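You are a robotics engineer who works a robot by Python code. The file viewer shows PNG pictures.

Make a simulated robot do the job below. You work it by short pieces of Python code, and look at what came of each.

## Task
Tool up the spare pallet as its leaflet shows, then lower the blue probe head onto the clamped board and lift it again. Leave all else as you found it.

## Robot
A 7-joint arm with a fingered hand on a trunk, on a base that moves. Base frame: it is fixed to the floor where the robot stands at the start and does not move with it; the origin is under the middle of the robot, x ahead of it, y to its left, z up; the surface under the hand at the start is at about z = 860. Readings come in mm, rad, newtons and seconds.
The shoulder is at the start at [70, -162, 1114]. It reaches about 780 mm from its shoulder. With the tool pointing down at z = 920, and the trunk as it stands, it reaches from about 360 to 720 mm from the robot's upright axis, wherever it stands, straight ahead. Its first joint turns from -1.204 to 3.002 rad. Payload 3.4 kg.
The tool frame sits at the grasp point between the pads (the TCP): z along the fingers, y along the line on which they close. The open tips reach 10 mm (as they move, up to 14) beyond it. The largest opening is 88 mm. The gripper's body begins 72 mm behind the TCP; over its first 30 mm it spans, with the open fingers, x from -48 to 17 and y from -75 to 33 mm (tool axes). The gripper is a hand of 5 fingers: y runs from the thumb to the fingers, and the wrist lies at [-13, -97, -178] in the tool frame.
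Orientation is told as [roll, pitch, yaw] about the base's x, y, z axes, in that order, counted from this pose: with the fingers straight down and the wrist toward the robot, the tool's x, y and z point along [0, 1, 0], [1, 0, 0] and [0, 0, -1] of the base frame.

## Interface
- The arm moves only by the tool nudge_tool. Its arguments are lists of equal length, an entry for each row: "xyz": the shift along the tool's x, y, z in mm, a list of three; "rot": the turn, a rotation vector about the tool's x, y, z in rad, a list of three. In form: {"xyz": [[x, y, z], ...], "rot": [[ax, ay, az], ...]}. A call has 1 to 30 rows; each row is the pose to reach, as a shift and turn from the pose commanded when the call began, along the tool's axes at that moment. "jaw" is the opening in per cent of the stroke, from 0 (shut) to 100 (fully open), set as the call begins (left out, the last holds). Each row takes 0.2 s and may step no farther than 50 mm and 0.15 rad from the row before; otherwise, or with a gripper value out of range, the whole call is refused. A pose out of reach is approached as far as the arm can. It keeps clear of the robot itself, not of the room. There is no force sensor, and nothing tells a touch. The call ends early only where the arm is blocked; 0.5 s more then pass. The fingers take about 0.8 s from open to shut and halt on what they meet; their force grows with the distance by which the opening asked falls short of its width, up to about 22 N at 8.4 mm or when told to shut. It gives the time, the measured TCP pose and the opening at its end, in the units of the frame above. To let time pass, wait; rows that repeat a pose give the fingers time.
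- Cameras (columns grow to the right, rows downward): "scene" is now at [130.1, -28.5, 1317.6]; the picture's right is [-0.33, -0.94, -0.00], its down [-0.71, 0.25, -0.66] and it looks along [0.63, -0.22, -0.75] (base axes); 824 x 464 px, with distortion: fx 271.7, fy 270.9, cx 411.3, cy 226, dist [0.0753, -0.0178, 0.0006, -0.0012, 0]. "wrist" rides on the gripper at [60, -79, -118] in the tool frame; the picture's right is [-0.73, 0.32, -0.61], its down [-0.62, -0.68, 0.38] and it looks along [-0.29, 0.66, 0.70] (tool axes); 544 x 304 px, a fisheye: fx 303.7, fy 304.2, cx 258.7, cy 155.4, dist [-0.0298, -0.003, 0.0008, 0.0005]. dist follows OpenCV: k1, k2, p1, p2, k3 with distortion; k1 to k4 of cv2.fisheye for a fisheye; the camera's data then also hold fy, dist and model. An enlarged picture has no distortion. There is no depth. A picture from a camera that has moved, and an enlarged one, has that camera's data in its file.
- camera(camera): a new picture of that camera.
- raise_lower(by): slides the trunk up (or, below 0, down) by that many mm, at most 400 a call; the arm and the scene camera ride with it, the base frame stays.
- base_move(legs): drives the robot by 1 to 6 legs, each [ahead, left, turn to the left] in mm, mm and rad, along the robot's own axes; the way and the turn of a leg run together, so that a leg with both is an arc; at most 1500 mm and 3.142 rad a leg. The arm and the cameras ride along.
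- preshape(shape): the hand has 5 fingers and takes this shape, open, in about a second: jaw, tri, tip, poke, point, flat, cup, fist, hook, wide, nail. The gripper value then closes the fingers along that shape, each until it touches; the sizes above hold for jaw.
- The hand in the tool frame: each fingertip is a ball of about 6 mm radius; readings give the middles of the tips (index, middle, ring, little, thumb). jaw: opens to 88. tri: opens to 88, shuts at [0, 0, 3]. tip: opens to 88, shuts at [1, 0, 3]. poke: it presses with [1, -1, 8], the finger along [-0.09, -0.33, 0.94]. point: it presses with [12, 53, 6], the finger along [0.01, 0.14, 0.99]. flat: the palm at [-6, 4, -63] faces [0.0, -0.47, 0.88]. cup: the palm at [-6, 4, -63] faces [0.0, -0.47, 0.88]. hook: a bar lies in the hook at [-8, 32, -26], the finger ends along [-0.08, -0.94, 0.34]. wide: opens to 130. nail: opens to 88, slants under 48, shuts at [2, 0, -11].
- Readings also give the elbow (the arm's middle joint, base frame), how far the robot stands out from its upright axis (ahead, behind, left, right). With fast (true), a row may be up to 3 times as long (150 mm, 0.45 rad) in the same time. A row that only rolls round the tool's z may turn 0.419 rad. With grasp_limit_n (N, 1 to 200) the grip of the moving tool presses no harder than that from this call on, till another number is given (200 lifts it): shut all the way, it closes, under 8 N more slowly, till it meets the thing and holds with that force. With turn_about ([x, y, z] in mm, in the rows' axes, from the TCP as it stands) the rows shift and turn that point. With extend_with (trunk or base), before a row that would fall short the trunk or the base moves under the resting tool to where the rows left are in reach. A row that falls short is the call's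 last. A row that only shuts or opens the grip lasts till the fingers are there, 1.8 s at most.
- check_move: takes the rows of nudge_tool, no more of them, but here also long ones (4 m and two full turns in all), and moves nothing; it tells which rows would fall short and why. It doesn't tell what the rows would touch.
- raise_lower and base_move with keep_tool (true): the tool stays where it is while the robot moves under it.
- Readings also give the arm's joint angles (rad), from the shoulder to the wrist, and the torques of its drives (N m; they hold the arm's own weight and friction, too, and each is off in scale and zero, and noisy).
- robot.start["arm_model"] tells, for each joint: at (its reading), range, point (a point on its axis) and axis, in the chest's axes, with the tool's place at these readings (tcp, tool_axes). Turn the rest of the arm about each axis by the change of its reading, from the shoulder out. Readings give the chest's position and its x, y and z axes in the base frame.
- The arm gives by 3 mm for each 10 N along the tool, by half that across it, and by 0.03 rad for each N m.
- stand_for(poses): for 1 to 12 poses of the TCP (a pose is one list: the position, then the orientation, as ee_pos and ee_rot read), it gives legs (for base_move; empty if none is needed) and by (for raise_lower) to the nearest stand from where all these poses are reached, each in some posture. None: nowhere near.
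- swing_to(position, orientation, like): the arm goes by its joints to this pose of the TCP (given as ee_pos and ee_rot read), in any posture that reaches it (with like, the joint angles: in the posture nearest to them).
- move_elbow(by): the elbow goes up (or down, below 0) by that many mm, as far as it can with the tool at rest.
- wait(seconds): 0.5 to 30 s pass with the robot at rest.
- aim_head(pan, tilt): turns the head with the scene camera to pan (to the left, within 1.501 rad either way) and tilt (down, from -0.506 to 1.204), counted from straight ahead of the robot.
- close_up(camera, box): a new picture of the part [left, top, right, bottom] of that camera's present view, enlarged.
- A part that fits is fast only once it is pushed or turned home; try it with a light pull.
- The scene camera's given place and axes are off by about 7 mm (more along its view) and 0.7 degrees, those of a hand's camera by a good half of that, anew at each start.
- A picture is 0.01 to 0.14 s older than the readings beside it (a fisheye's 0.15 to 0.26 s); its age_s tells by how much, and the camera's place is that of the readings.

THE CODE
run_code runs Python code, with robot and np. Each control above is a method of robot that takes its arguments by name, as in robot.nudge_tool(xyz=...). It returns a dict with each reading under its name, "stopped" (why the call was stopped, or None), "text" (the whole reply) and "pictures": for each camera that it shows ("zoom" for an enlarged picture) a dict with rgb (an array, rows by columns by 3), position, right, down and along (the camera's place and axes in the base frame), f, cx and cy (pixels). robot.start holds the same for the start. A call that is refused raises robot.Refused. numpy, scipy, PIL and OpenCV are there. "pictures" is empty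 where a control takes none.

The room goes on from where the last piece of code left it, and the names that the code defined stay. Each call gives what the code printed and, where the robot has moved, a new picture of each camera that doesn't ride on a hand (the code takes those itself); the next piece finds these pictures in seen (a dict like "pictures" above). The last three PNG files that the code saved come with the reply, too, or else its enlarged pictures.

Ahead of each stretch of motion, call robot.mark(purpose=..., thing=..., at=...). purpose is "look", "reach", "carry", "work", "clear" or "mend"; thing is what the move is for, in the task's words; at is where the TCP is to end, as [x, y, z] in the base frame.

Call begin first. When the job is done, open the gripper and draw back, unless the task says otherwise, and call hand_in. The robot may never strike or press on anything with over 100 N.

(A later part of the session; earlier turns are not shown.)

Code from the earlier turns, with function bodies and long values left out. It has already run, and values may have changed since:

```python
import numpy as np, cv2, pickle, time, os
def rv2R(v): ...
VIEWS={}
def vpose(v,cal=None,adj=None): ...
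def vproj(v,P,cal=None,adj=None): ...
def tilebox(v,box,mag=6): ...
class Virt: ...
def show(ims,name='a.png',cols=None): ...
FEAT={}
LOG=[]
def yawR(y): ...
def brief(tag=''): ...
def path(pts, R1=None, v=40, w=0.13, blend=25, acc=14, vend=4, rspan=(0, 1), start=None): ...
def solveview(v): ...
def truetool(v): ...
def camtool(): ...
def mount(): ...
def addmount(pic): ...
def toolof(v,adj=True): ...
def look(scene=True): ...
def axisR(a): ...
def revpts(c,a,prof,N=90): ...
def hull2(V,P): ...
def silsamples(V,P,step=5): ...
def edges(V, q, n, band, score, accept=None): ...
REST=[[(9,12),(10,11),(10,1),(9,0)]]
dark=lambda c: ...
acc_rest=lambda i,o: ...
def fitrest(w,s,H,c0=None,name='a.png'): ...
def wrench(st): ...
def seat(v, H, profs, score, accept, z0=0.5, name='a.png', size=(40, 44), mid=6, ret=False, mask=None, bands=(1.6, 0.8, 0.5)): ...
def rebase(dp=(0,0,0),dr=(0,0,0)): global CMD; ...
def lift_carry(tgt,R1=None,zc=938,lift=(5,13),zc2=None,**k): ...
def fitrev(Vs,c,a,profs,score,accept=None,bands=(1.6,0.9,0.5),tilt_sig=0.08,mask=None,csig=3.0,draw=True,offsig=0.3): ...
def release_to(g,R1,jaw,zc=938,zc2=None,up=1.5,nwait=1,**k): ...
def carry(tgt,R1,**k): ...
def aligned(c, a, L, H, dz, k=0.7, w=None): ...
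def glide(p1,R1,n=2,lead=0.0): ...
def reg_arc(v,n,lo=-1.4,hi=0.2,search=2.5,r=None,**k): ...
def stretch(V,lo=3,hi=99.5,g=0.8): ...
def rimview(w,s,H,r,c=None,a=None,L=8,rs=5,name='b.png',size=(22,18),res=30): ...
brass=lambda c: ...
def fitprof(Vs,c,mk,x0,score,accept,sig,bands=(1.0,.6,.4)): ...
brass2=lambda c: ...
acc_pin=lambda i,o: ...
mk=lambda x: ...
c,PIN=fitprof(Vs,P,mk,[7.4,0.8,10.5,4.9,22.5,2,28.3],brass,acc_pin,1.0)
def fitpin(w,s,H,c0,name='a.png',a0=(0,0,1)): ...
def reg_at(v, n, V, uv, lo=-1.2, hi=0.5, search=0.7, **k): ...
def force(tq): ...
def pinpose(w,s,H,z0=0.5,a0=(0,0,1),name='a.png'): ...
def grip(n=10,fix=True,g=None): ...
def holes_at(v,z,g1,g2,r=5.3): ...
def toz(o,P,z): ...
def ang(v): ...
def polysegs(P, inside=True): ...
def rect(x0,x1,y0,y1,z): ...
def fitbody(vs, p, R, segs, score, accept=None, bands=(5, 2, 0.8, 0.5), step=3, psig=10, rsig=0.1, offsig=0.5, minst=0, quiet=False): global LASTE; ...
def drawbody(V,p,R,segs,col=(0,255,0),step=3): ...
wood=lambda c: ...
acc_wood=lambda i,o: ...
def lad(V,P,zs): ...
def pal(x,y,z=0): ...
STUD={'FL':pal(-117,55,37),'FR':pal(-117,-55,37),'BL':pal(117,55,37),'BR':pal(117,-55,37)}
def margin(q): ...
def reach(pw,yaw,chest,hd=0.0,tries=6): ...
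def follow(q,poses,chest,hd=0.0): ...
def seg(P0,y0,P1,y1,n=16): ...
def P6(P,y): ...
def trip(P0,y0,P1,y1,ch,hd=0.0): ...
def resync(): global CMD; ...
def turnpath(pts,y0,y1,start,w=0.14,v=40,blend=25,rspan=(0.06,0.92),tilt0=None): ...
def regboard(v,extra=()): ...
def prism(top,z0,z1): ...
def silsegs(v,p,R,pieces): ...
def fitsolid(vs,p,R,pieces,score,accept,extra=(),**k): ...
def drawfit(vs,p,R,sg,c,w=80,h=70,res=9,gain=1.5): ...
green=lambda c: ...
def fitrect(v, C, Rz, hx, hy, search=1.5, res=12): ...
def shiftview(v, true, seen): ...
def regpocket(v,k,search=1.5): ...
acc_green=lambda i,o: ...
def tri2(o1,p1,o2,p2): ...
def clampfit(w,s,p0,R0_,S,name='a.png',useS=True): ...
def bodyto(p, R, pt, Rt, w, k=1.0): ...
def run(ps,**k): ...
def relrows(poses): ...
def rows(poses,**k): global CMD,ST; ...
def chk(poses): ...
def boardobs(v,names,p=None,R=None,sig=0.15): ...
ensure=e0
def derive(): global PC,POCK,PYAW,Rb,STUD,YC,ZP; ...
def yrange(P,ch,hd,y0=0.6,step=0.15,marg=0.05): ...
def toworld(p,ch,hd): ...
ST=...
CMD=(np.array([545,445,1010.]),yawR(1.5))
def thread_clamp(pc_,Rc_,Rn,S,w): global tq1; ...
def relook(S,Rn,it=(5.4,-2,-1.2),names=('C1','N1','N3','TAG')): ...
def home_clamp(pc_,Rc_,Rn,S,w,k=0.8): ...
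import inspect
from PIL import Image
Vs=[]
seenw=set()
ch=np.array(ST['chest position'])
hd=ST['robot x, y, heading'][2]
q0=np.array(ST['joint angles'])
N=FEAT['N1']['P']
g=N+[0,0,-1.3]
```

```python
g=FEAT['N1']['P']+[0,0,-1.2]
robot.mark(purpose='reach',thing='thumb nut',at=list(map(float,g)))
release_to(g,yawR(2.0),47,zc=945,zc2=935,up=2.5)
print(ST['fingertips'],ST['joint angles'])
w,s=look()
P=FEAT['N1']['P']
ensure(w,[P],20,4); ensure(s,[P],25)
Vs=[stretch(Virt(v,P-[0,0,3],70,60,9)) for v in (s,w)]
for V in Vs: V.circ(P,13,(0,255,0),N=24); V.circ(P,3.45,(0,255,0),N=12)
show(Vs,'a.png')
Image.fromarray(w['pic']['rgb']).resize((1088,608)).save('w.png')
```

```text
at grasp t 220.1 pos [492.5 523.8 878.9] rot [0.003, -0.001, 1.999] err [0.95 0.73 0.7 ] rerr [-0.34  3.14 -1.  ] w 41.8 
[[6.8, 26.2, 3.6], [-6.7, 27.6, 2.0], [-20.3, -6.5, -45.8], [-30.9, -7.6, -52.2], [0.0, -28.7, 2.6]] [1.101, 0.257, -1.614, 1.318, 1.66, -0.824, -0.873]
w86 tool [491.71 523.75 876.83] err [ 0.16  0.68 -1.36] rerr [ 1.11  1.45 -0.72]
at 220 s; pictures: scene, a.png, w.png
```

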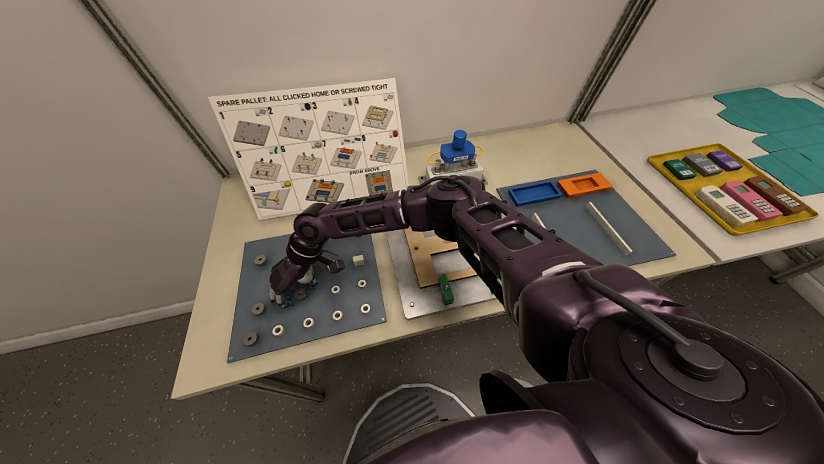

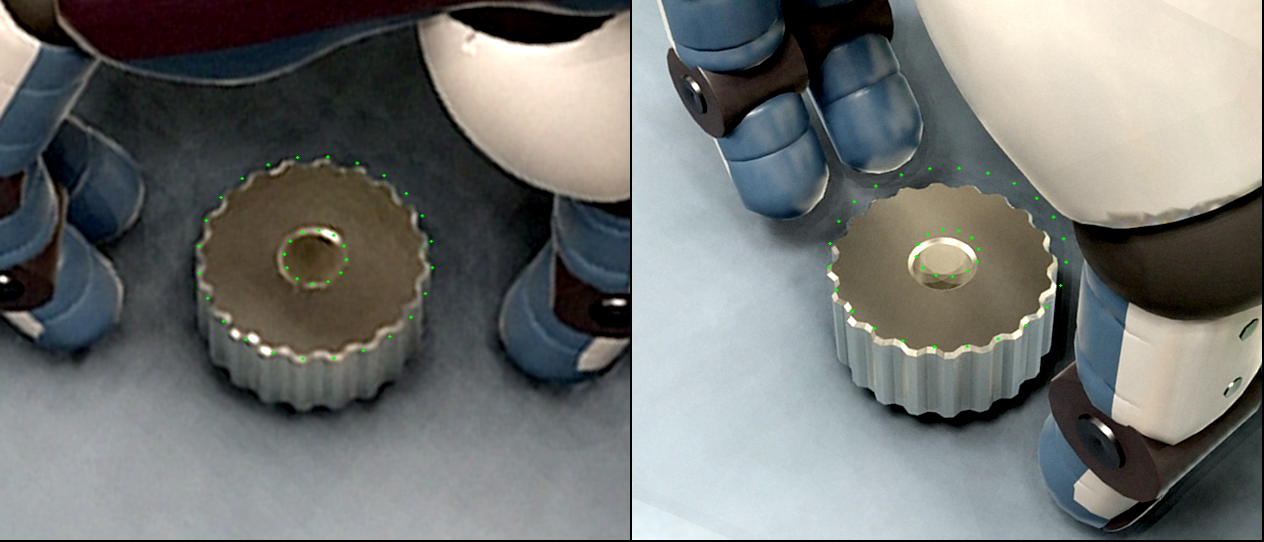

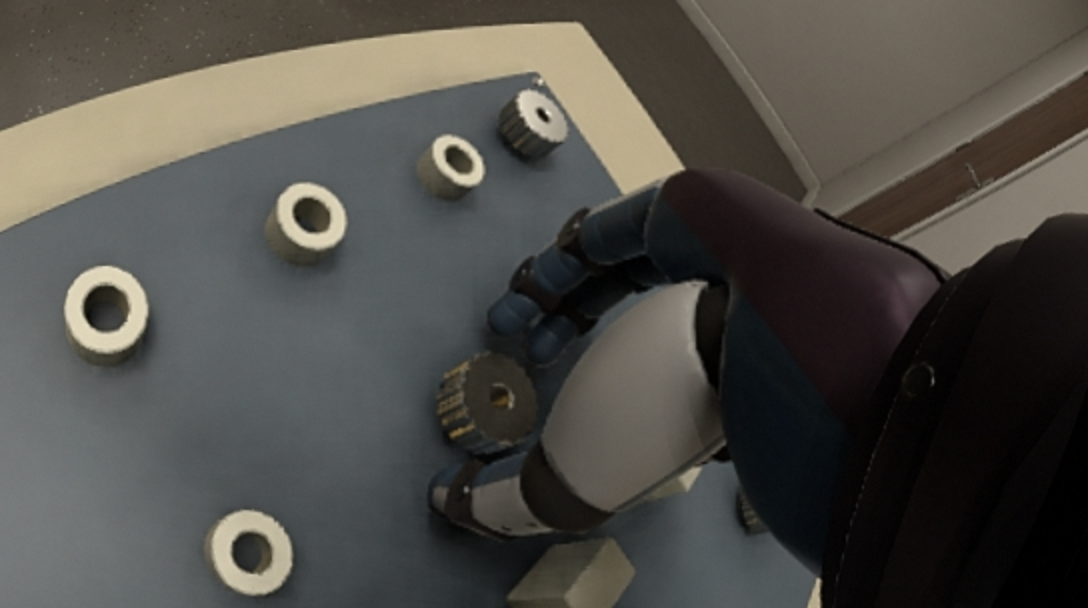

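```python
w0,s0=w,s
grip(12,fix=False)
w,s=look()
ensure(w,[P],20,4); ensure(s,[P],25)
Vs=[stretch(Virt(v,P-[0,0,3],46,42,14)) for v in (s,w)]
for V in Vs: V.circ(P,13,(0,255,0),N=24); V.circ(P,3.45,(0,255,0),N=12)
show(Vs,'a.png')
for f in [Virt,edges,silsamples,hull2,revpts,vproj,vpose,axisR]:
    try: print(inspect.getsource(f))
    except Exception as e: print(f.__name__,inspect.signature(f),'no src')
print(REST,PIN)
```

```text
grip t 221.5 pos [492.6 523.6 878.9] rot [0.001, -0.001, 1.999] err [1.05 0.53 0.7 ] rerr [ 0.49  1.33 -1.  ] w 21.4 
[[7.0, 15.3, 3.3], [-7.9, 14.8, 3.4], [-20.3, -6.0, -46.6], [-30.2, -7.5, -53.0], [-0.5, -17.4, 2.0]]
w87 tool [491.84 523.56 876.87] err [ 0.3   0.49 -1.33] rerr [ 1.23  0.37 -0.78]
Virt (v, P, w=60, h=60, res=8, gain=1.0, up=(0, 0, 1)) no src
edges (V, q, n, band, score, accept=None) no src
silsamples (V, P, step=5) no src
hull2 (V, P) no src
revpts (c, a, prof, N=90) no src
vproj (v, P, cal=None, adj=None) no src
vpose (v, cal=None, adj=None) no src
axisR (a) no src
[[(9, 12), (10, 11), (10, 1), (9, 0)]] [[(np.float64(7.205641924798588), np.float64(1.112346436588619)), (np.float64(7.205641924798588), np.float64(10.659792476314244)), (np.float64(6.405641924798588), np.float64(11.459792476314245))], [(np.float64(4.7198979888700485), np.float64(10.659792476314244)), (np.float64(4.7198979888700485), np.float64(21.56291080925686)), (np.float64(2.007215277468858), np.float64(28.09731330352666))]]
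at 221 s; pictures: scene, a.png
```

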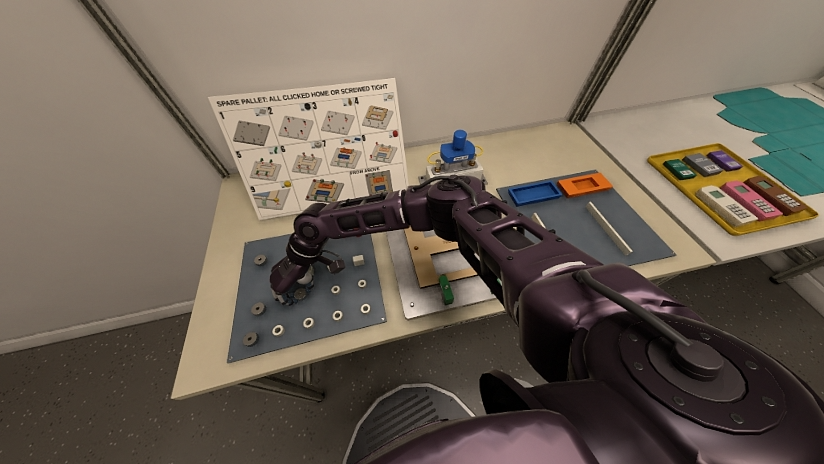

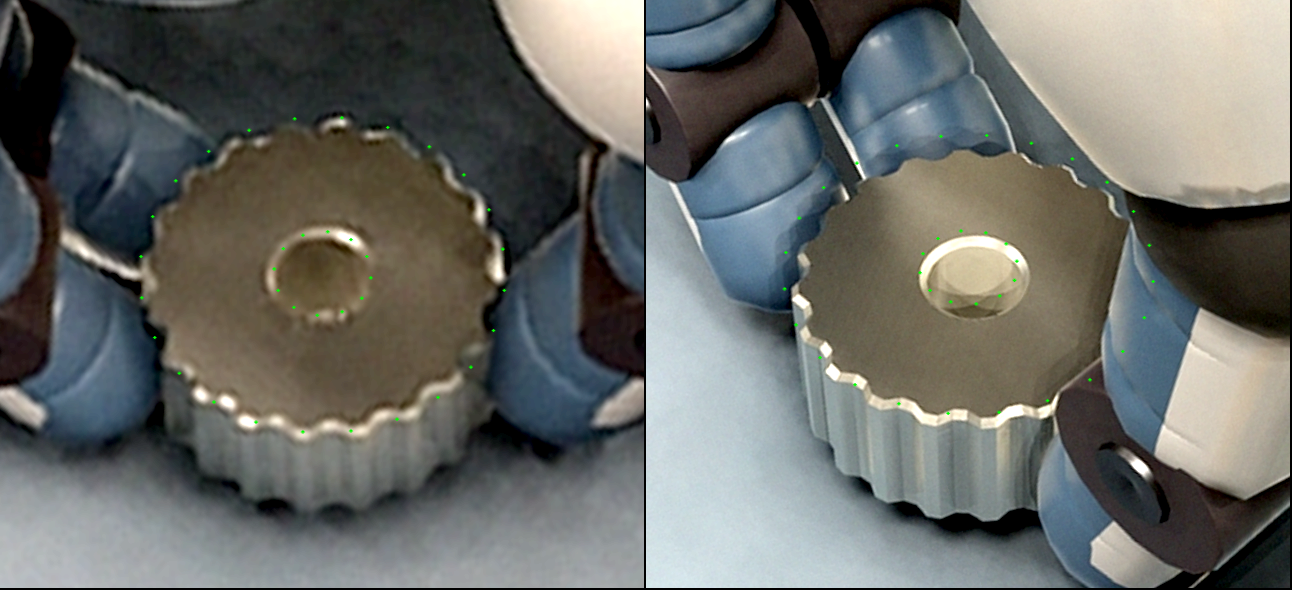

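```python
from scipy.optimize import least_squares, minimize
from scipy import ndimage as ndi
V=Virt(w0,P-[0,0,1.3],40,40,16)
print([a for a in dir(V) if not a.startswith('__')], V.im.shape, V.im.dtype)
# plane rectification of the top face
def flat(V,c,R,size=32,res=20):
    n=int(size*res); u=(np.arange(n)-n/2+.5)/res; X,Y=np.meshgrid(u,-u)
    Pw=c+X.reshape(-1,1)*R[:,0]+Y.reshape(-1,1)*R[:,1]; uv=V.pix(Pw).astype(np.float32)
    return cv2.remap(V.im,uv[:,0].reshape(n,n),uv[:,1].reshape(n,n),cv2.INTER_LINEAR)
im=flat(V,P-[0,0,1.3],np.eye(3))
V2=Virt(s0,P,40,40,16); im2=flat(V2,P,np.eye(3))
Image.fromarray(np.clip(np.hstack([im,im2])*1.5,0,255).astype(np.uint8)).save('a.png')
```

```text
['H', 'R', 'Rv', 'W', 'circ', 'dots', 'f', 'im', 'n', 'o', 'pix', 'plane', 'poly', 'raw', 'v'] (640, 640, 3) uint8
at 221 s; pictures: a.png
```

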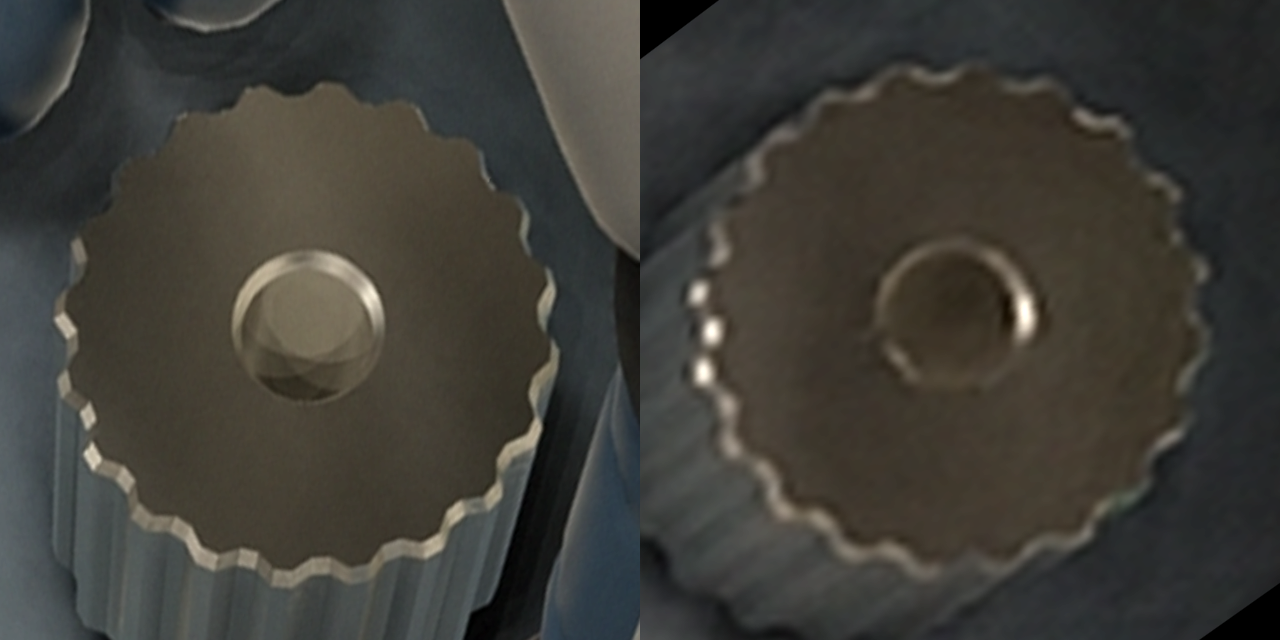

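```python
NUT=dict(r=11.9,amp=.3,rb=3.85,h=10.4,dr=.45)
def nutcurves(M,phi):
    th=np.linspace(0,2*np.pi,400,endpoint=False); rr=M['r']+M['amp']*np.clip(1.4*np.cos(20*th),-1,1)
    cs=np.c_[np.cos(th+phi),np.sin(th+phi)]
    top=np.c_[cs*rr[:,None],0*th]; bot=np.c_[cs*(rr+M['dr'])[:,None],0*th-M['h']]
    bore=np.c_[cs[::3]*M['rb'],0*th[::3]]
    return top,bore,bot
def gradim(V,sig):
    f=np.sqrt(V.raw.astype(np.float32)+4) if hasattr(V,'raw') else None
    f=cv2.GaussianBlur(f,(0,0),sig); return cv2.Sobel(f,cv2.CV_32F,1,0)/8*sig,cv2.Sobel(f,cv2.CV_32F,0,1)/8*sig
def samp(G,uv): return cv2.remap(G,uv[None,:,0].astype(np.float32),uv[None,:,1].astype(np.float32),cv2.INTER_LINEAR)[0]
def nutscore(V,G,c,R,phi,M,usebot=True):
    sc=0
    for j,C in enumerate(nutcurves(M,phi)):
        if j==2 and not usebot: continue
        Pw=c+C@R.T; uv=V.pix(Pw); t=np.roll(uv,-1,0)-np.roll(uv,1,0); t/=np.linalg.norm(t,axis=1)[:,None]+1e-9
        g=np.linalg.norm(samp(G[0],uv)*t[:,1:2]-samp(G[1],uv)*t[:,0:1],axis=1); g=np.tanh(g/0.5)
        d=V.o-c; d=d-R[:,2]*(d@R[:,2]); d/=np.linalg.norm(d); ca=((C@R.T)-np.outer(C[:,2],R[:,2]))@d/np.hypot(C[:,0],C[:,1])
        if j==2: g=g*np.clip((ca-.3)*4,0,1)
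        sc+=g.sum()
    return sc
def nutR(t): return rv2R([t[0],t[1],0])
def nutfit(v,c0,t0=(0,0),phi=None,M=None,fixtilt=False,fixdepth=False,free=(),search=2.0,V=None,dsig=2.0):
    M=dict(M or NUT); res=16 if v['cam']=='wrist' else 12
    if V is None:
        ensure(v,[c0-[0,0,3]],18,4 if v['cam']=='wrist' else 6); V=Virt(v,c0-[0,0,3],42,40,res,1.5)
    Rc=V.R; Gs=[gradim(V,k*res) for k in (.35,.2,.1 if v['cam']=='wrist' else .14)]
    best=[]; R0=nutR(t0)
    for du in np.arange(-search,search+.01,.4):
        for dv in np.arange(-search,search+.01,.4):
            best.append((nutscore(V,Gs[0],c0+Rc@[du,dv,0],R0,0,dict(M,amp=0)),du,dv))
    _,du,dv=max(best)
    if phi is None: phi=max((nutscore(V,Gs[1],c0+Rc@[du,dv,0],R0,p,M),p) for p in np.linspace(0,np.pi/10,12,endpoint=False))[1]
    x=np.r_[du,dv,0,np.array(t0)*12,phi*12,[M[k] for k in free]]; msk=np.r_[1,1,0 if fixdepth else 6,[0 if fixtilt else 1]*2,1,[1]*len(free)]
    def un(x): return c0+Rc@x[:3],nutR(x[3:5]/12),x[5]/12,dict(M,**dict(zip(free,x[6:])))
    for G in Gs[1:]:
        f=lambda u:-nutscore(V,G,*un(x+u*msk))+((x+u*msk)[2]/dsig)**2+1e-3*(u@u)
        r=minimize(f,np.zeros(len(x)),method='Powell',options=dict(xtol=1e-2,ftol=1e-4,direc=np.eye(len(x))*.1)); x=x+r.x*msk
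    c,R,phi,M=un(x); stretch(V)
    for j,C in enumerate(nutcurves(M,phi)):
        for e in V.pix(c+C[::3]@R.T): cv2.circle(V.im,(int(round(e[0])),int(round(e[1]))),1,[(0,255,0),(255,0,0),(0,255,255)][j],-1)
    return dict(c=c,R=R,t=x[3:5]/12,phi=phi%(np.pi/10),M=M,V=V,sc=-r.fun,o=V.o)
a=nutfit(w0,P-[0,0,1.3],fixtilt=True,fixdepth=True,free=('r','amp','rb','h')); print(a['c'],a['M'],a['phi'],a['sc'])
b=nutfit(s0,P,fixtilt=True,fixdepth=True,free=('r','amp','rb','h')); print(b['c'],b['M'],b['phi'],b['sc'])
show([a['V'],b['V']],'a.png')
```

```text
[490.98 522.92 877.9 ] {'r': np.float64(11.88114798829056), 'amp': np.float64(0.3304896269072636), 'rb': np.float64(3.797123650648259), 'h': np.float64(11.500303565346433), 'dr': 0.45} 0.21334344804357788 590.6485454273795
[491.22 523.21 879.29] {'r': np.float64(12.014271303566888), 'amp': np.float64(0.3163643319731127), 'rb': np.float64(3.9185347413020115), 'h': np.float64(11.604696043151314), 'dr': 0.45} 0.2117697282032823 531.151278657033
at 221 s; pictures: a.png
```

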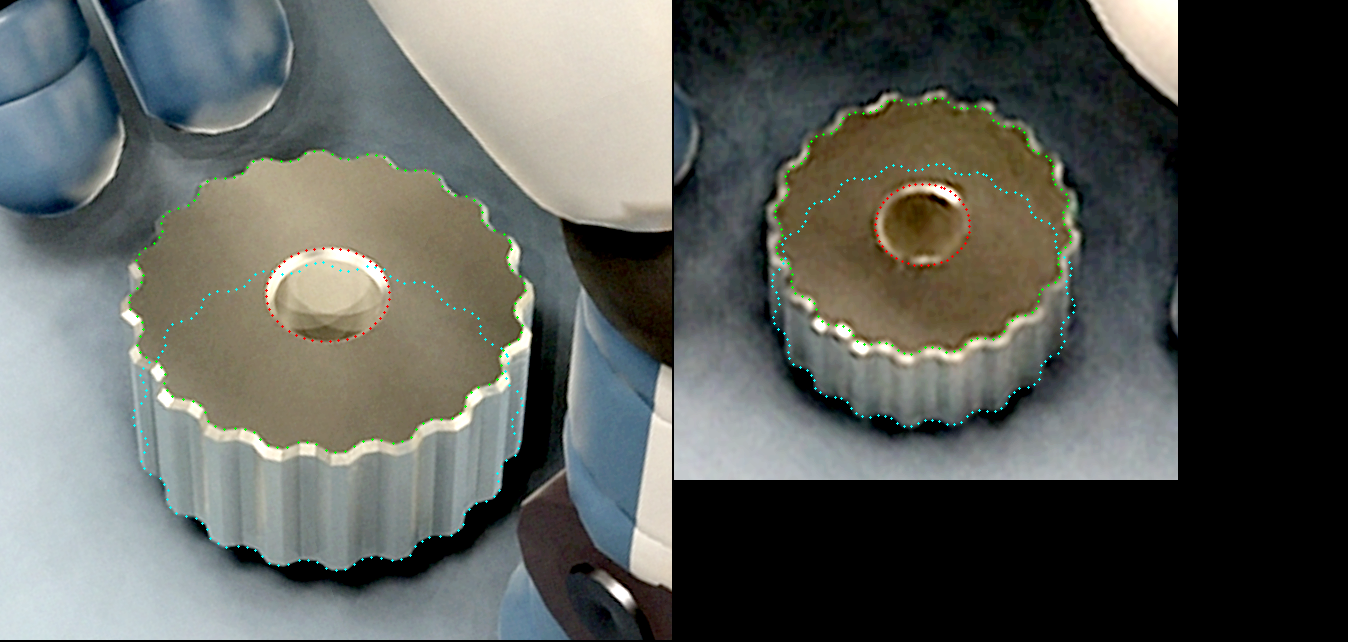

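```python
NUT.update(r=11.9,amp=.33,rb=3.81,h=11.5); NUTS=dict(NUT,r=12.0,rb=3.9)
a0=nutfit(w0,a['c']); print('free, on tray',a0['c'],a0['t'],a0['phi'])
a1=nutfit(w,a['c']); pt,Rt=toolof(w); print('gripped',a1['c'],a1['t'],a1['phi'],'in tool',Rt.T@(a1['c']-pt))
b1=nutfit(s,b['c'],M=NUTS,fixdepth=True); print('scene',b1['c'],b1['t'],b1['phi'])
INT=Rt.T@(a1['c']-pt)
S=STUD['FL']; Y1=4.3
tgt=S+[0,0,15+4.0]-yawR(Y1)@INT
c=CMD[0]; ps=[(c+[0,0,z],CMD[1]) for z in (5,13)]
ps+=turnpath([[c[0],c[1],945],[tgt[0],tgt[1],950],tgt],2.0,Y1,ps[-1])
print(len(ps),tgt,chk(ps))
```

```text
free, on tray [491.01 523.12 877.67] [-0.    0.01] 0.2167696082237028
gripped [491.73 521.59 879.99] [ 0.01 -0.01] 0.23523292095078763 in tool [ 0.92 -1.74 -3.12]
scene [491.36 523.03 879.3 ] [-0.02 -0.03] 0.20630320828676163
23 [431.52 203.55 927.3 ] every row is in reach
fingertips at the last pose, as now bent (base frame): [[432.0, 186.0, 924.0], [418.0, 193.0, 924.0], [415.0, 217.0, 974.0], [407.0, 222.0, 980.0], [438.0, 219.0, 925.0]]
at 221 s; pictures: scene
```

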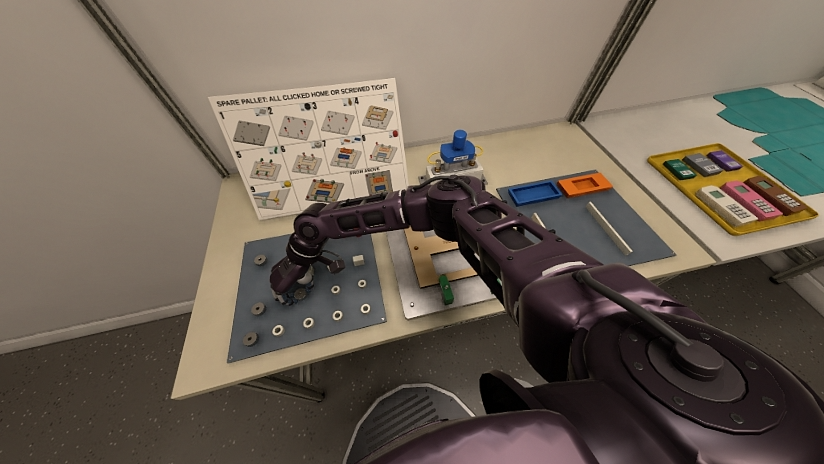

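```python
a1=nutfit(w,a['c'],fixdepth=True); INT=Rt.T@(a1['c']-pt); print('gripped',a1['c'],a1['t'],a1['phi'],'in tool',INT,a1['sc'])
tgt=S+[0,0,15+4.5]-yawR(Y1)@INT
ps=[(c+[0,0,z],CMD[1]) for z in (5,13)]
ps+=turnpath([[c[0],c[1],945],[tgt[0],tgt[1],950],tgt],2.0,Y1,ps[-1])
robot.mark(purpose='carry',thing='thumb nut',at=list(map(float,tgt)))
run(ps); brief('hover'); print(ST['joint angles'],ST["joints allow a turn about the tool's z of"],ST['joint torques'])
w,s=look(); pt,Rt=toolof(w)
a2=nutfit(w,pt+Rt@INT,fixdepth=True); print(a2['c'],a2['t'],a2['phi'],'in tool',Rt.T@(a2['c']-pt))
ensure(s,[S+[0,0,8]],25); Vs_=stretch(Virt(s,S+[0,0,8],70,60,9))
show([a1['V'],a2['V'],Vs_],'a.png')
Image.fromarray(w['pic']['rgb']).resize((1088,608)).save('w.png')
```

```text
gripped [491.9  523.08 878.15] [ 0.02 -0.01] 0.22663400393812516 in tool [ 0.15 -0.45 -1.28] 432.83753207661084
hover t 226.6 pos [433.5 203.7 930. ] rot [-0.005, 0.0, -1.984] err [ 0.75 -0.72  0.35] rerr [ 2.01  4.58 -0.81] w 18.8 
[1.765, 0.487, -2.513, 2.101, 1.688, -1.283, -2.621] [2.618, -0.524] [10.16, -1.5, 2.28, 0.95, 0.19, -0.58, -0.24]
w88 tool [432.61 204.97 929.75] err [-0.14  0.56  0.1 ] rerr [ 0.94  5.   -0.51]
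[432.48 204.85 931.57] [0.01 0.  ] 0.04646467568705031 in tool [-0.08  0.17 -1.82]
at 227 s; pictures: scene, w.png
```

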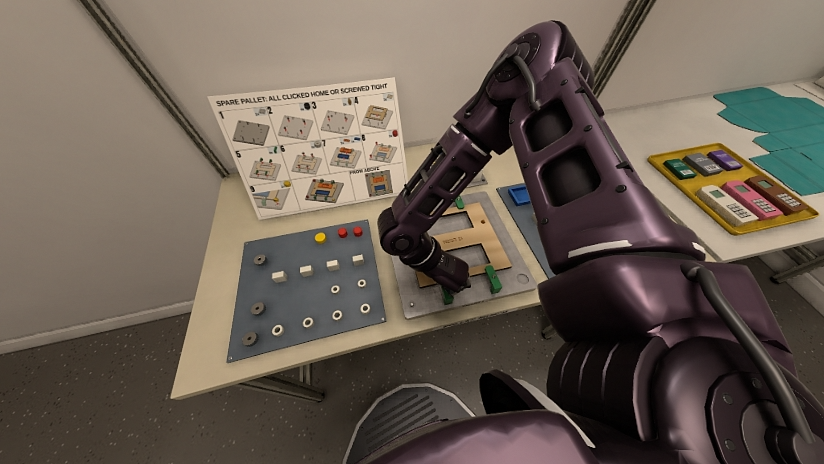

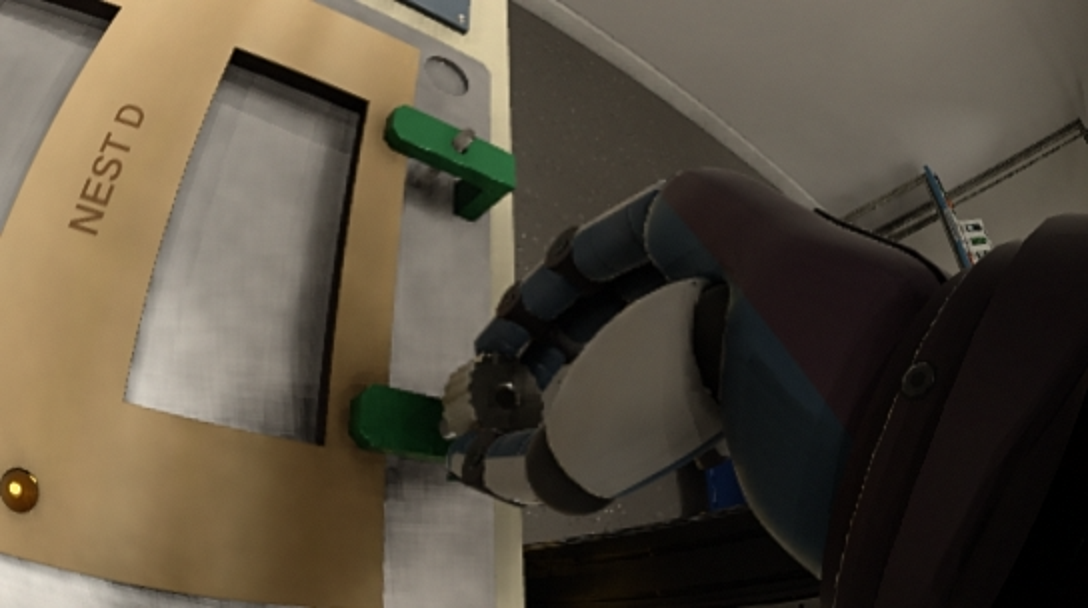

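```python
tilebox(w,[0,20,300,300],mag=3.5); r=regboard(w); print(r if not isinstance(r,np.ndarray) else r.shape)
pt,Rt=toolof(w); print('tool',pt)
a2=nutfit(w,pt+Rt@INT,fixdepth=True); print(a2['c'],a2['t'],a2['phi'],'in tool',Rt.T@(a2['c']-pt),'bottom - stud top',a2['c']-15*a2['R'][:,2]-S)
a3=nutfit(w,a2['c']); print(a3['c'],a3['t'],a3['phi'],'in tool',Rt.T@(a3['c']-pt),'bottom - stud top',a3['c']-15*a3['R'][:,2]-S)
print(ST['fingertips'])
show([a1['V'],a2['V']],'b.png')
```

```text
w88 board adj [ 1.54 -1.43  0.85  2.58 -0.94  0.27] 163
None
tool [434.28 203.83 930.39]
[434.14 203.74 932.2 ] [0.01 0.  ] 0.04212106124268595 in tool [-0.1   0.14 -1.81] bottom - stud top [ 1.05 -0.92  5.77]
[435.2  204.48 933.85] [ 0.02 -0.01] 0.03650221579679536 in tool [ 0.57 -0.97 -3.46] bottom - stud top [2.23 0.05 7.42]
[[6.2, 15.2, 2.9], [-6.8, 15.2, 4.3], [-21.0, -4.3, -55.3], [-31.1, -3.5, -59.6], [-0.7, -16.7, 1.9]]
at 227 s; pictures: b.png
```

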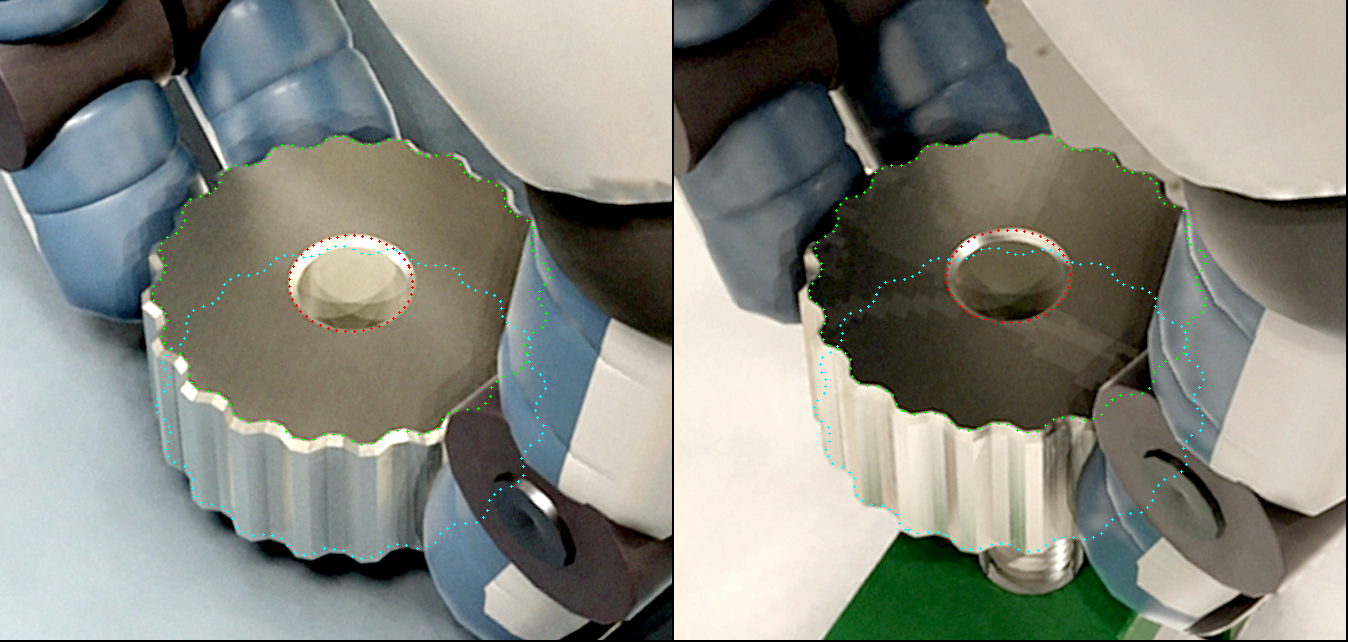

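```python
V=stretch(Virt(w,S-[0,0,6],24,20,36))
V.circ(S-[0,0,7.7],3,(255,0,0),N=24); V.circ(S-[0,0,7.7],3.75,(255,255,0),N=24); V.circ(S-[0,0,4],3,(255,0,0),N=24)
S2=STUD['FR']; ensure(w,[S2],12,6)
V2=stretch(Virt(w,S2-[0,0,4],24,20,36))
V2.circ(S2-[0,0,7.7],3,(255,0,0),N=24); V2.circ(S2-[0,0,7.7],3.75,(255,255,0),N=24); V2.circ(S2,2,(255,0,0),N=24)
show([V,V2],'a.png')
```

```text
at 227 s; pictures: a.png
```

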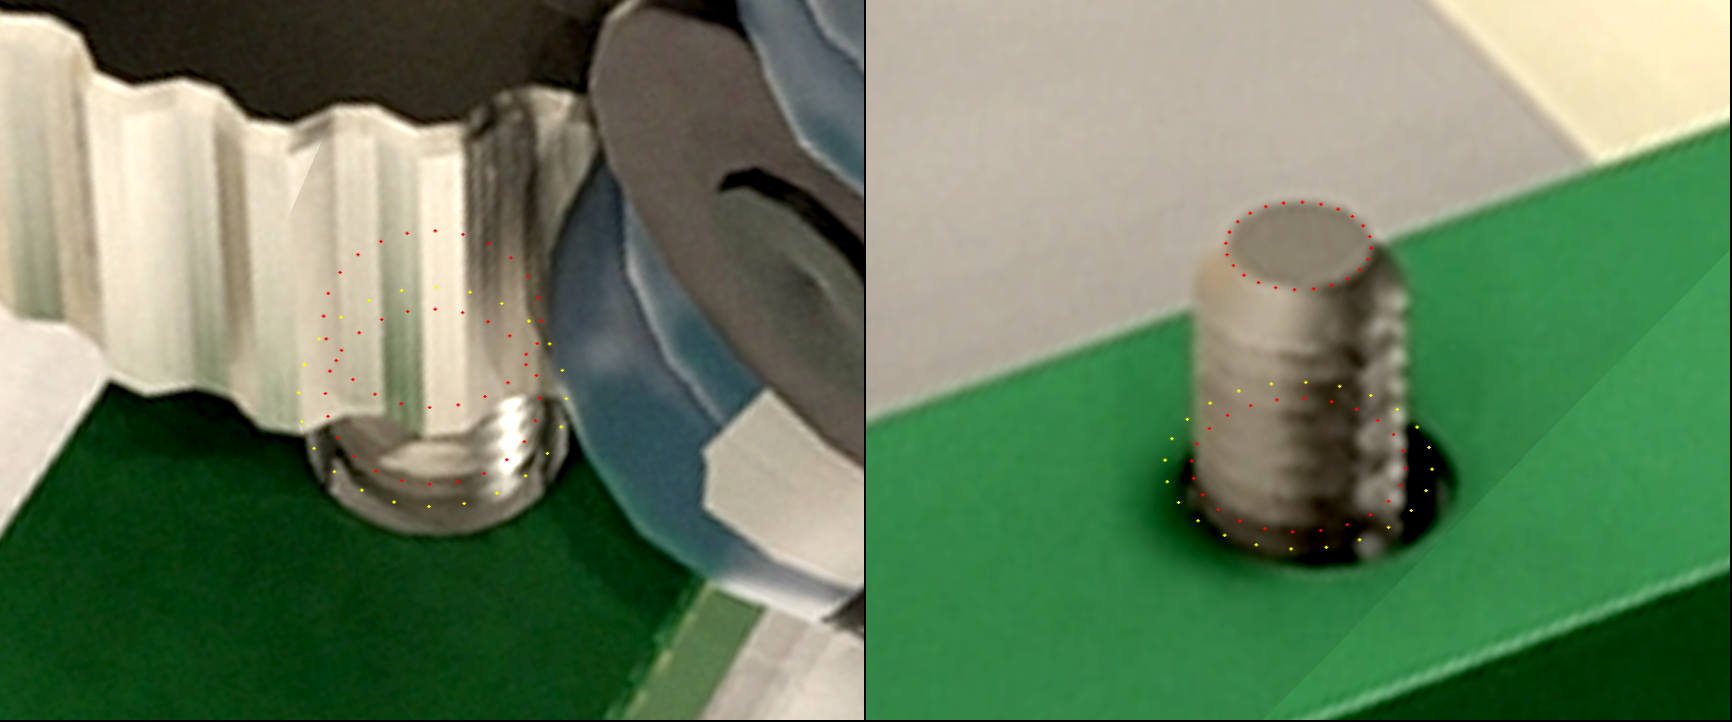

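```python
tq0=np.array(ST['joint torques'])
base=CMD[0]+[-0.85,1.05,0]; Rn=CMD[1]
robot.mark(purpose='carry',thing='thumb nut',at=list(map(float,base-[0,0,9])))
rows([(base-[0,0,z],Rn) for z in (2.5,5,7,9)]); brief('down'); print(force(tq0),ST['fingertips'])
def nutlook(S,name='a.png',scene=False,fit=True):
    global w,s
    if scene: w,s=look()
    else: w=look(False)
    tilebox(w,[0,20,300,300],mag=3.5); regboard(w); pt,Rt=toolof(w)
    a=nutfit(w,pt+Rt@INT,fixdepth=True); c=a['c']; d=(c-a['o'])/np.linalg.norm(c-a['o'])
    # where the view ray through the nut's top passes the stud's axis
    k=((S-c)[:2]@d[:2])/(d[:2]@d[:2]); c2=c+k*d
    print('tool',pt,'in tool',Rt.T@(c-pt),'tilt',(a['t']*1e3).round(),'phi %.3f'%a['phi'],'bottom - stud top',c-15*a['R'][:,2]-S,'| on axis: depth on stud %.2f side %.2f'%(S[2]-(c2[2]-15),np.linalg.norm((c2-S)[:2])))
    Vs=[a['V']]
    if scene:
        b=nutfit(s,c2,M=NUTS,fixdepth=True); p,miss,t,an=tri2(a['o'],c,b['o'],b['c']); print('stereo: bottom - stud top',p-[0,0,15]-S,'miss %.2f'%miss,'angle',round(an),'phi %.3f'%b['phi'],(b['t']*1e3).round()); Vs.append(b['V']); a['p']=p
    show(Vs,name); a['depth']=S[2]-(c2[2]-15); a['tool']=pt; return a
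a=nutlook(S)
```

```text
down t 227.9 pos [432.3 204.5 922.6] rot [-0.005, 0.0, -1.984] err [ 0.4  -0.97  1.95] rerr [ 2.01  4.58 -0.81] w 19.0 
[-1.01 -1.19 -0.47] [[6.2, 15.2, 2.9], [-6.7, 14.1, 3.2], [-21.0, -4.3, -55.3], [-31.1, -3.5, -59.6], [-0.7, -16.7, 1.9]]
w89 tool [432.07 203.79 922.01] err [ 0.17 -1.68  1.36] rerr [1.21 4.72 1.98]
w89 board adj [ 1.04  0.82 -0.33  1.12 -1.27 -2.84] 156
tool [433.12 204.99 921.51] in tool [-0.05  0.41 -1.98] tilt [20. 22.] phi 0.022 bottom - stud top [-0.47  0.15 -2.94] | on axis: depth on stud 2.71 side 0.04
at 228 s; pictures: scene, a.png
```

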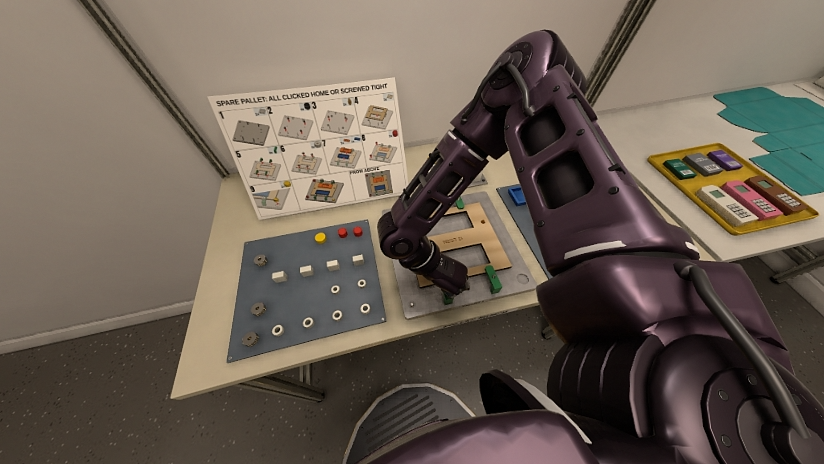

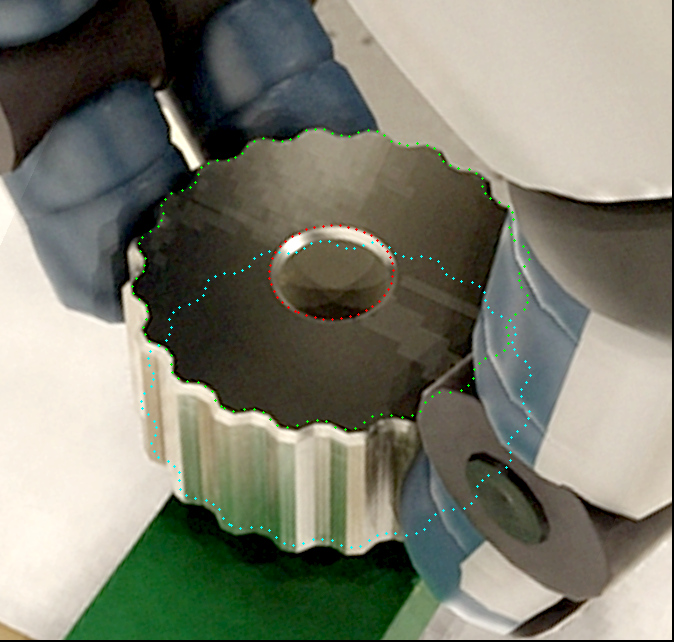

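```python
def sweep(p0,y0,p1,y1,w=0.15,ramp=2,zlead=False):
    L=abs(y1-y0); n=int(np.ceil(L/w))+ramp
    v=np.ones(n); 
    for i in range(ramp): v[i]=v[-1-i]=(i+1)/(ramp+1)
    u=np.cumsum(v)/v.sum(); out=[]
    for i,x in enumerate(u):
        p=p0+(p1-p0)*x
        if zlead: p=p.copy(); p[2]=p0[2]+(p1[2]-p0[2])*min(1,(i+1)/3*.75+.25*x) if i<2 else p0[2]+(p1[2]-p0[2])*(.75+.25*x)
        out.append((p,yawR(y0+(y1-y0)*x)))
    return out
p1=np.r_[S[:2]+[-0.6,0.1],CMD[0][2]-2.8]
ps=sweep(CMD[0],4.3,p1,0.95,zlead=True); print(len(ps),chk(ps))
robot.mark(purpose='work',thing='thumb nut',at=list(map(float,p1)))
run(ps); brief('stroke'); print(ST['joint angles'],ST['joint torques'],ST['fingertips'],ST["joints allow a turn about the tool's z of"])
a=nutlook(S,scene=True)
```

```text
25 every row is in reach
fingertips at the last pose, as now bent (base frame): [[436.0, 221.0, 915.0], [446.0, 212.0, 915.0], [447.0, 189.0, 973.0], [455.0, 184.0, 977.0], [423.0, 190.0, 916.0]]
stroke t 233.5 pos [432.2 205.4 920.4] rot [0.001, -0.006, 0.952] err [-0.27  0.53  2.55] rerr [ 5.46 -2.67  2.  ] w 18.3 
[1.143, 1.435, -1.963, 2.382, 0.367, -0.548, 0.803] [2.22, 2.89, 1.12, 2.27, 0.04, -0.16, -0.17] [[8.0, 13.8, 2.9], [-7.5, 14.9, 3.8], [-21.0, -4.3, -55.3], [-31.1, -3.5, -59.6], [-0.7, -16.7, 1.9]] [0.524, -0.175]
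w90 tool [432.65 204.09 920.33] err [ 0.18 -0.78  2.48] rerr [ 5.12 -2.3   2.91]
w90 board adj [-0.34  0.67  0.17  0.2  -0.36 -0.77] 56
tool [432.37 204.71 920.54] in tool [-0.62  0.64 -2.4 ] tilt [ 11. -28.] phi 0.200 bottom - stud top [ 0.59  0.26 -3.48] | on axis: depth on stud 3.27 side 0.02
stereo: bottom - stud top [-0.5  -0.03 -2.88] miss 0.32 angle 31 phi 0.206 [1. 2.]
at 233 s; pictures: scene, a.png
```

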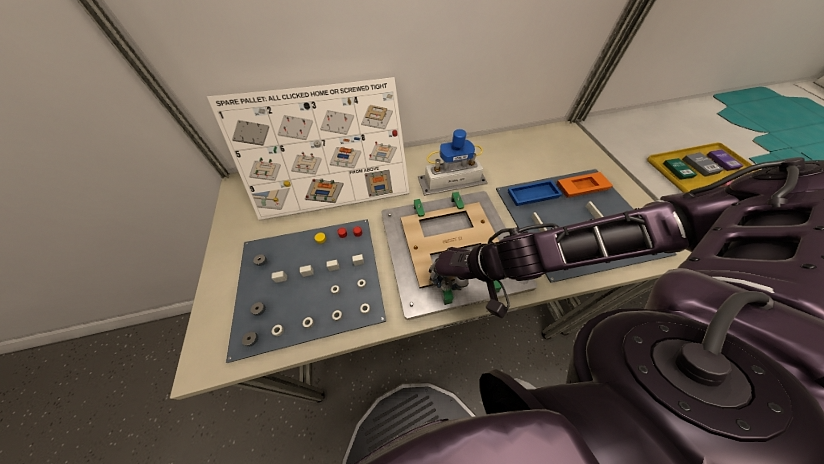

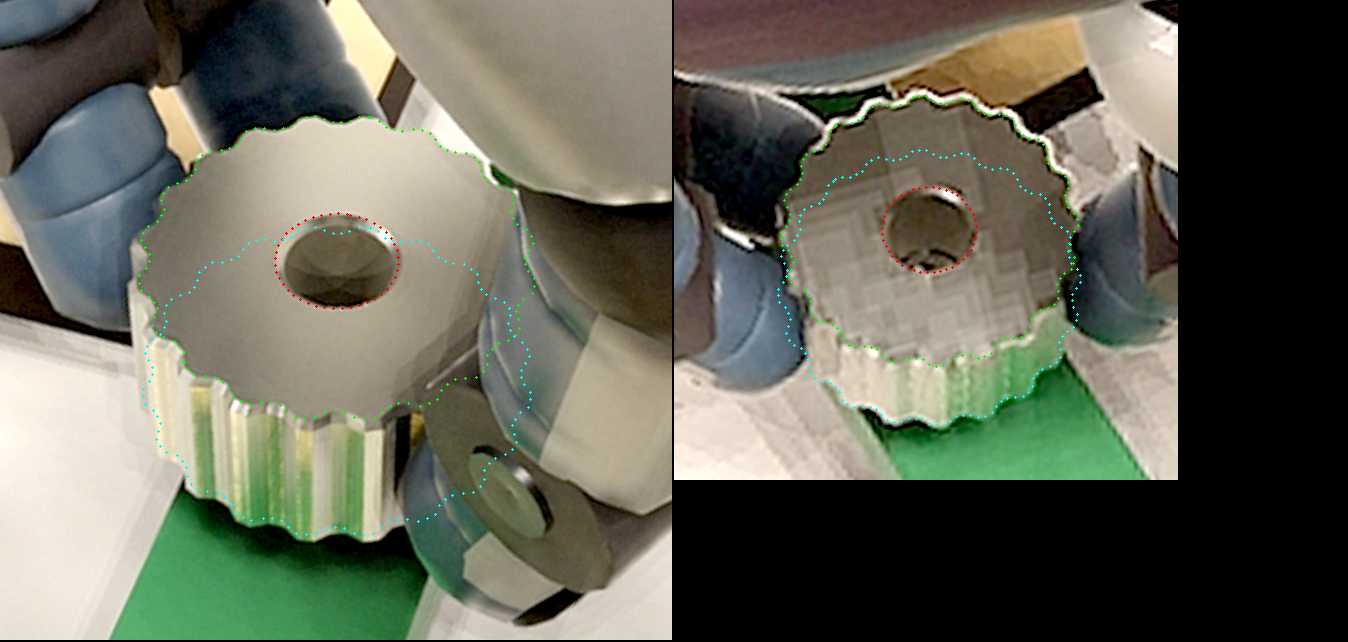

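```python
import time
t0=time.time()
ch=np.array(ST['chest position']); print(ch,ST['trunk travel left (down, up)'])
for dz in (0,80,160):
    print('dz',dz,{n:yrange(Sx+[0,0,8],ch+[0,0,dz],hd,y0=1.2,step=.2) for n,Sx in STUD.items()},{n:yrange(FEAT[n]['P'],ch+[0,0,dz],hd,y0=0.8,step=.2) for n in ['N2','N3','N4']})
print(time.time()-t0)
```

```text
[  84.4  319.2 1272.6] [-761.0, 179.0]
dz 0 {'FL': (0.6, 4.6), 'FR': (1.0, 3.8), 'BL': (-1.6, 2.0), 'BR': (-1.8, 1.6)} {'N2': (0.4, 2.8), 'N3': (0.0, 2.4), 'N4': (0.2, 1.4)}
dz 80 {'FL': (0.0, 1.2), 'FR': (1.2, 4.6), 'BL': (-1.8, 1.8), 'BR': (-2.0, 1.4)} {'N2': (0.2, 2.4), 'N3': (0.0, 2.0), 'N4': (0, 0)}
dz 160 {'FL': (-1.2, 5.0), 'FR': (1.0, 5.2), 'BL': (-1.4, 1.2), 'BR': (0, 0)} {'N2': (0.4, 1.4), 'N3': (0.6, 1.2), 'N4': (0, 0)}
1.8270893096923828
at 233 s; pictures: none, as the robot has not moved
```

```python
t0=time.time()
print('FL in chest axes',rv2R([0,0,-hd])@(STUD['FL']+[0,0,8]-ch))
for dz in (-430,-480,-530):
    print('z',dz)
    for x in (300,350,400,450,500):
        print('  x',x,[yrange(np.array([x,y,dz],float),np.zeros(3),0,y0=1.2,step=.2,marg=.06) for y in (-300,-200,-100,0,100)])
print(time.time()-t0)
```

```text
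FL in chest axes [ 309.32 -197.44 -353.17]
z -430
  x 300 [(1.0, 4.2), (-1.0, 4.4), (-0.8, 4.6), (-0.6, 5.0), (0.6, 3.6)]
  x 350 [(0.8, 3.8), (-0.2, 4.6), (-0.8, 4.8), (0.4, 4.6), (0.4, 3.4)]
  x 400 [(0.8, 3.2), (-0.4, 4.0), (0.0, 4.2), (0.2, 4.0), (0.4, 3.0)]
  x 450 [(-0.8, 2.2), (-0.4, 3.0), (-0.2, 3.0), (-1.6, 2.8), (-0.6, 2.4)]
  x 500 [(-2.2, 1.6), (-2.0, 2.0), (-1.8, 2.2), (-1.4, 2.2), (-0.8, 2.0)]
z -480
  x 300 [(0.8, 4.4), (1.2, 1.2), (-1.0, 1.4), (-0.8, 4.8), (-0.4, 3.6)]
  x 350 [(0.8, 3.6), (-1.2, 1.2), (-1.0, 1.2), (-0.6, 4.4), (-0.4, 3.2)]
  x 400 [(0.6, 3.0), (-1.2, 3.8), (-1.0, 4.0), (-0.6, 3.4), (-0.4, 2.6)]
  x 450 [(-2.8, 1.8), (-1.2, 2.6), (-1.0, 2.8), (-0.6, 2.4), (-0.4, 2.2)]
  x 500 [(-1.0, 1.2), (-1.4, 1.8), (-1.0, 2.0), (-0.8, 1.8), (-0.6, 1.6)]
z -530
  x 300 [(0.8, 4.4), (-1.4, 1.4), (-1.2, 1.6), (-0.8, 4.8), (-0.6, 3.4)]
  x 350 [(-2.0, 3.4), (-1.4, 1.2), (-1.2, 1.4), (-0.8, 1.6), (-0.6, 2.8)]
  x 400 [(0.6, 2.0), (-1.6, 3.4), (1.2, 1.2), (-0.8, 1.4), (-0.6, 2.2)]
  x 450 [(-2.4, 1.4), (-1.6, 2.0), (-1.2, 2.2), (1.2, 1.2), (-0.6, 1.8)]
  x 500 [(0, 0), (-1.8, 1.4), (-1.6, 1.6), (-1.0, 1.6), (1.2, 1.2)]
8.463428735733032
at 233 s; pictures: none, as the robot has not moved
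```

```python
XY=S[:2]+[-0.6,0.1]; depth=3.27
zg=lambda S,d:S[2]+15-d-1.2
def backrows(XY,z,y0,y1,w=0.3):
    p=np.r_[XY,z]; return [(CMD[0]+(p-CMD[0])*.6,CMD[1]),(p,CMD[1])]+sweep(p,y0,p,y1,w=w,ramp=1)
for y1 in (4.45,4.6,4.8):
    ps=backrows(XY,zg(S,depth),0.95,y1); print(y1,len(ps),chk(ps)[:300])
ps=backrows(XY,zg(S,depth),0.95,4.45)
robot.mark(purpose='work',thing='thumb nut',at=list(map(float,ps[-1][0])))
run(ps,jaw=47); brief('back'); print(ST['joint angles'],ST['joint torques'],ST["joints allow a turn about the tool's z of"])
INT=np.array([0,0,-1.2]); a=nutlook(S)
```

```text
4.45 15 every row is in reach
fingertips at the last pose, as now bent (base frame): [[437.0, 189.0, 919.0], [422.0, 193.0, 918.0], [413.0, 214.0, 977.0], [404.0, 217.0, 981.0], [436.0, 222.0, 920.0]]
4.6 16 every row is in reach
fingertips at the last pose, as now bent (base frame): [[439.0, 190.0, 919.0], [424.0, 192.0, 918.0], [412.0, 211.0, 977.0], [402.0, 212.0, 981.0], [433.0, 222.0, 920.0]]
4.8 16 every row is in reach
fingertips at the last pose, as now bent (base frame): [[442.0, 192.0, 919.0], [427.0, 190.0, 918.0], [411.0, 207.0, 977.0], [401.0, 206.0, 981.0], [430.0, 222.0, 920.0]]
back t 237.1 pos [433.6 203.9 922.5] rot [0.0, 0.001, -1.83] err [ 1.13 -0.97  0.54] rerr [ 0.97 -0.26  3.19] w 40.8 
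[1.731, 0.449, -2.529, 2.126, 1.574, -1.292, -2.644] [10.49, -0.36, 1.85, 1.1, 0.21, -0.57, -0.15] [2.793, -0.524]
w91 tool [434.45 204.42 922.14] err [ 1.99 -0.46  0.18] rerr [ 2.88 -3.07  2.98]
w91 board adj [-0.13  0.89 -0.22  0.72 -0.44 -3.07] 164
tool [434.19 205.63 921.84] in tool [-0.65  0.5  -1.85] tilt [-4. -7.] phi 0.178 bottom - stud top [ 0.47  0.48 -2.73] | on axis: depth on stud 3.46 side 0.16
at 237 s; pictures: scene, a.png
```

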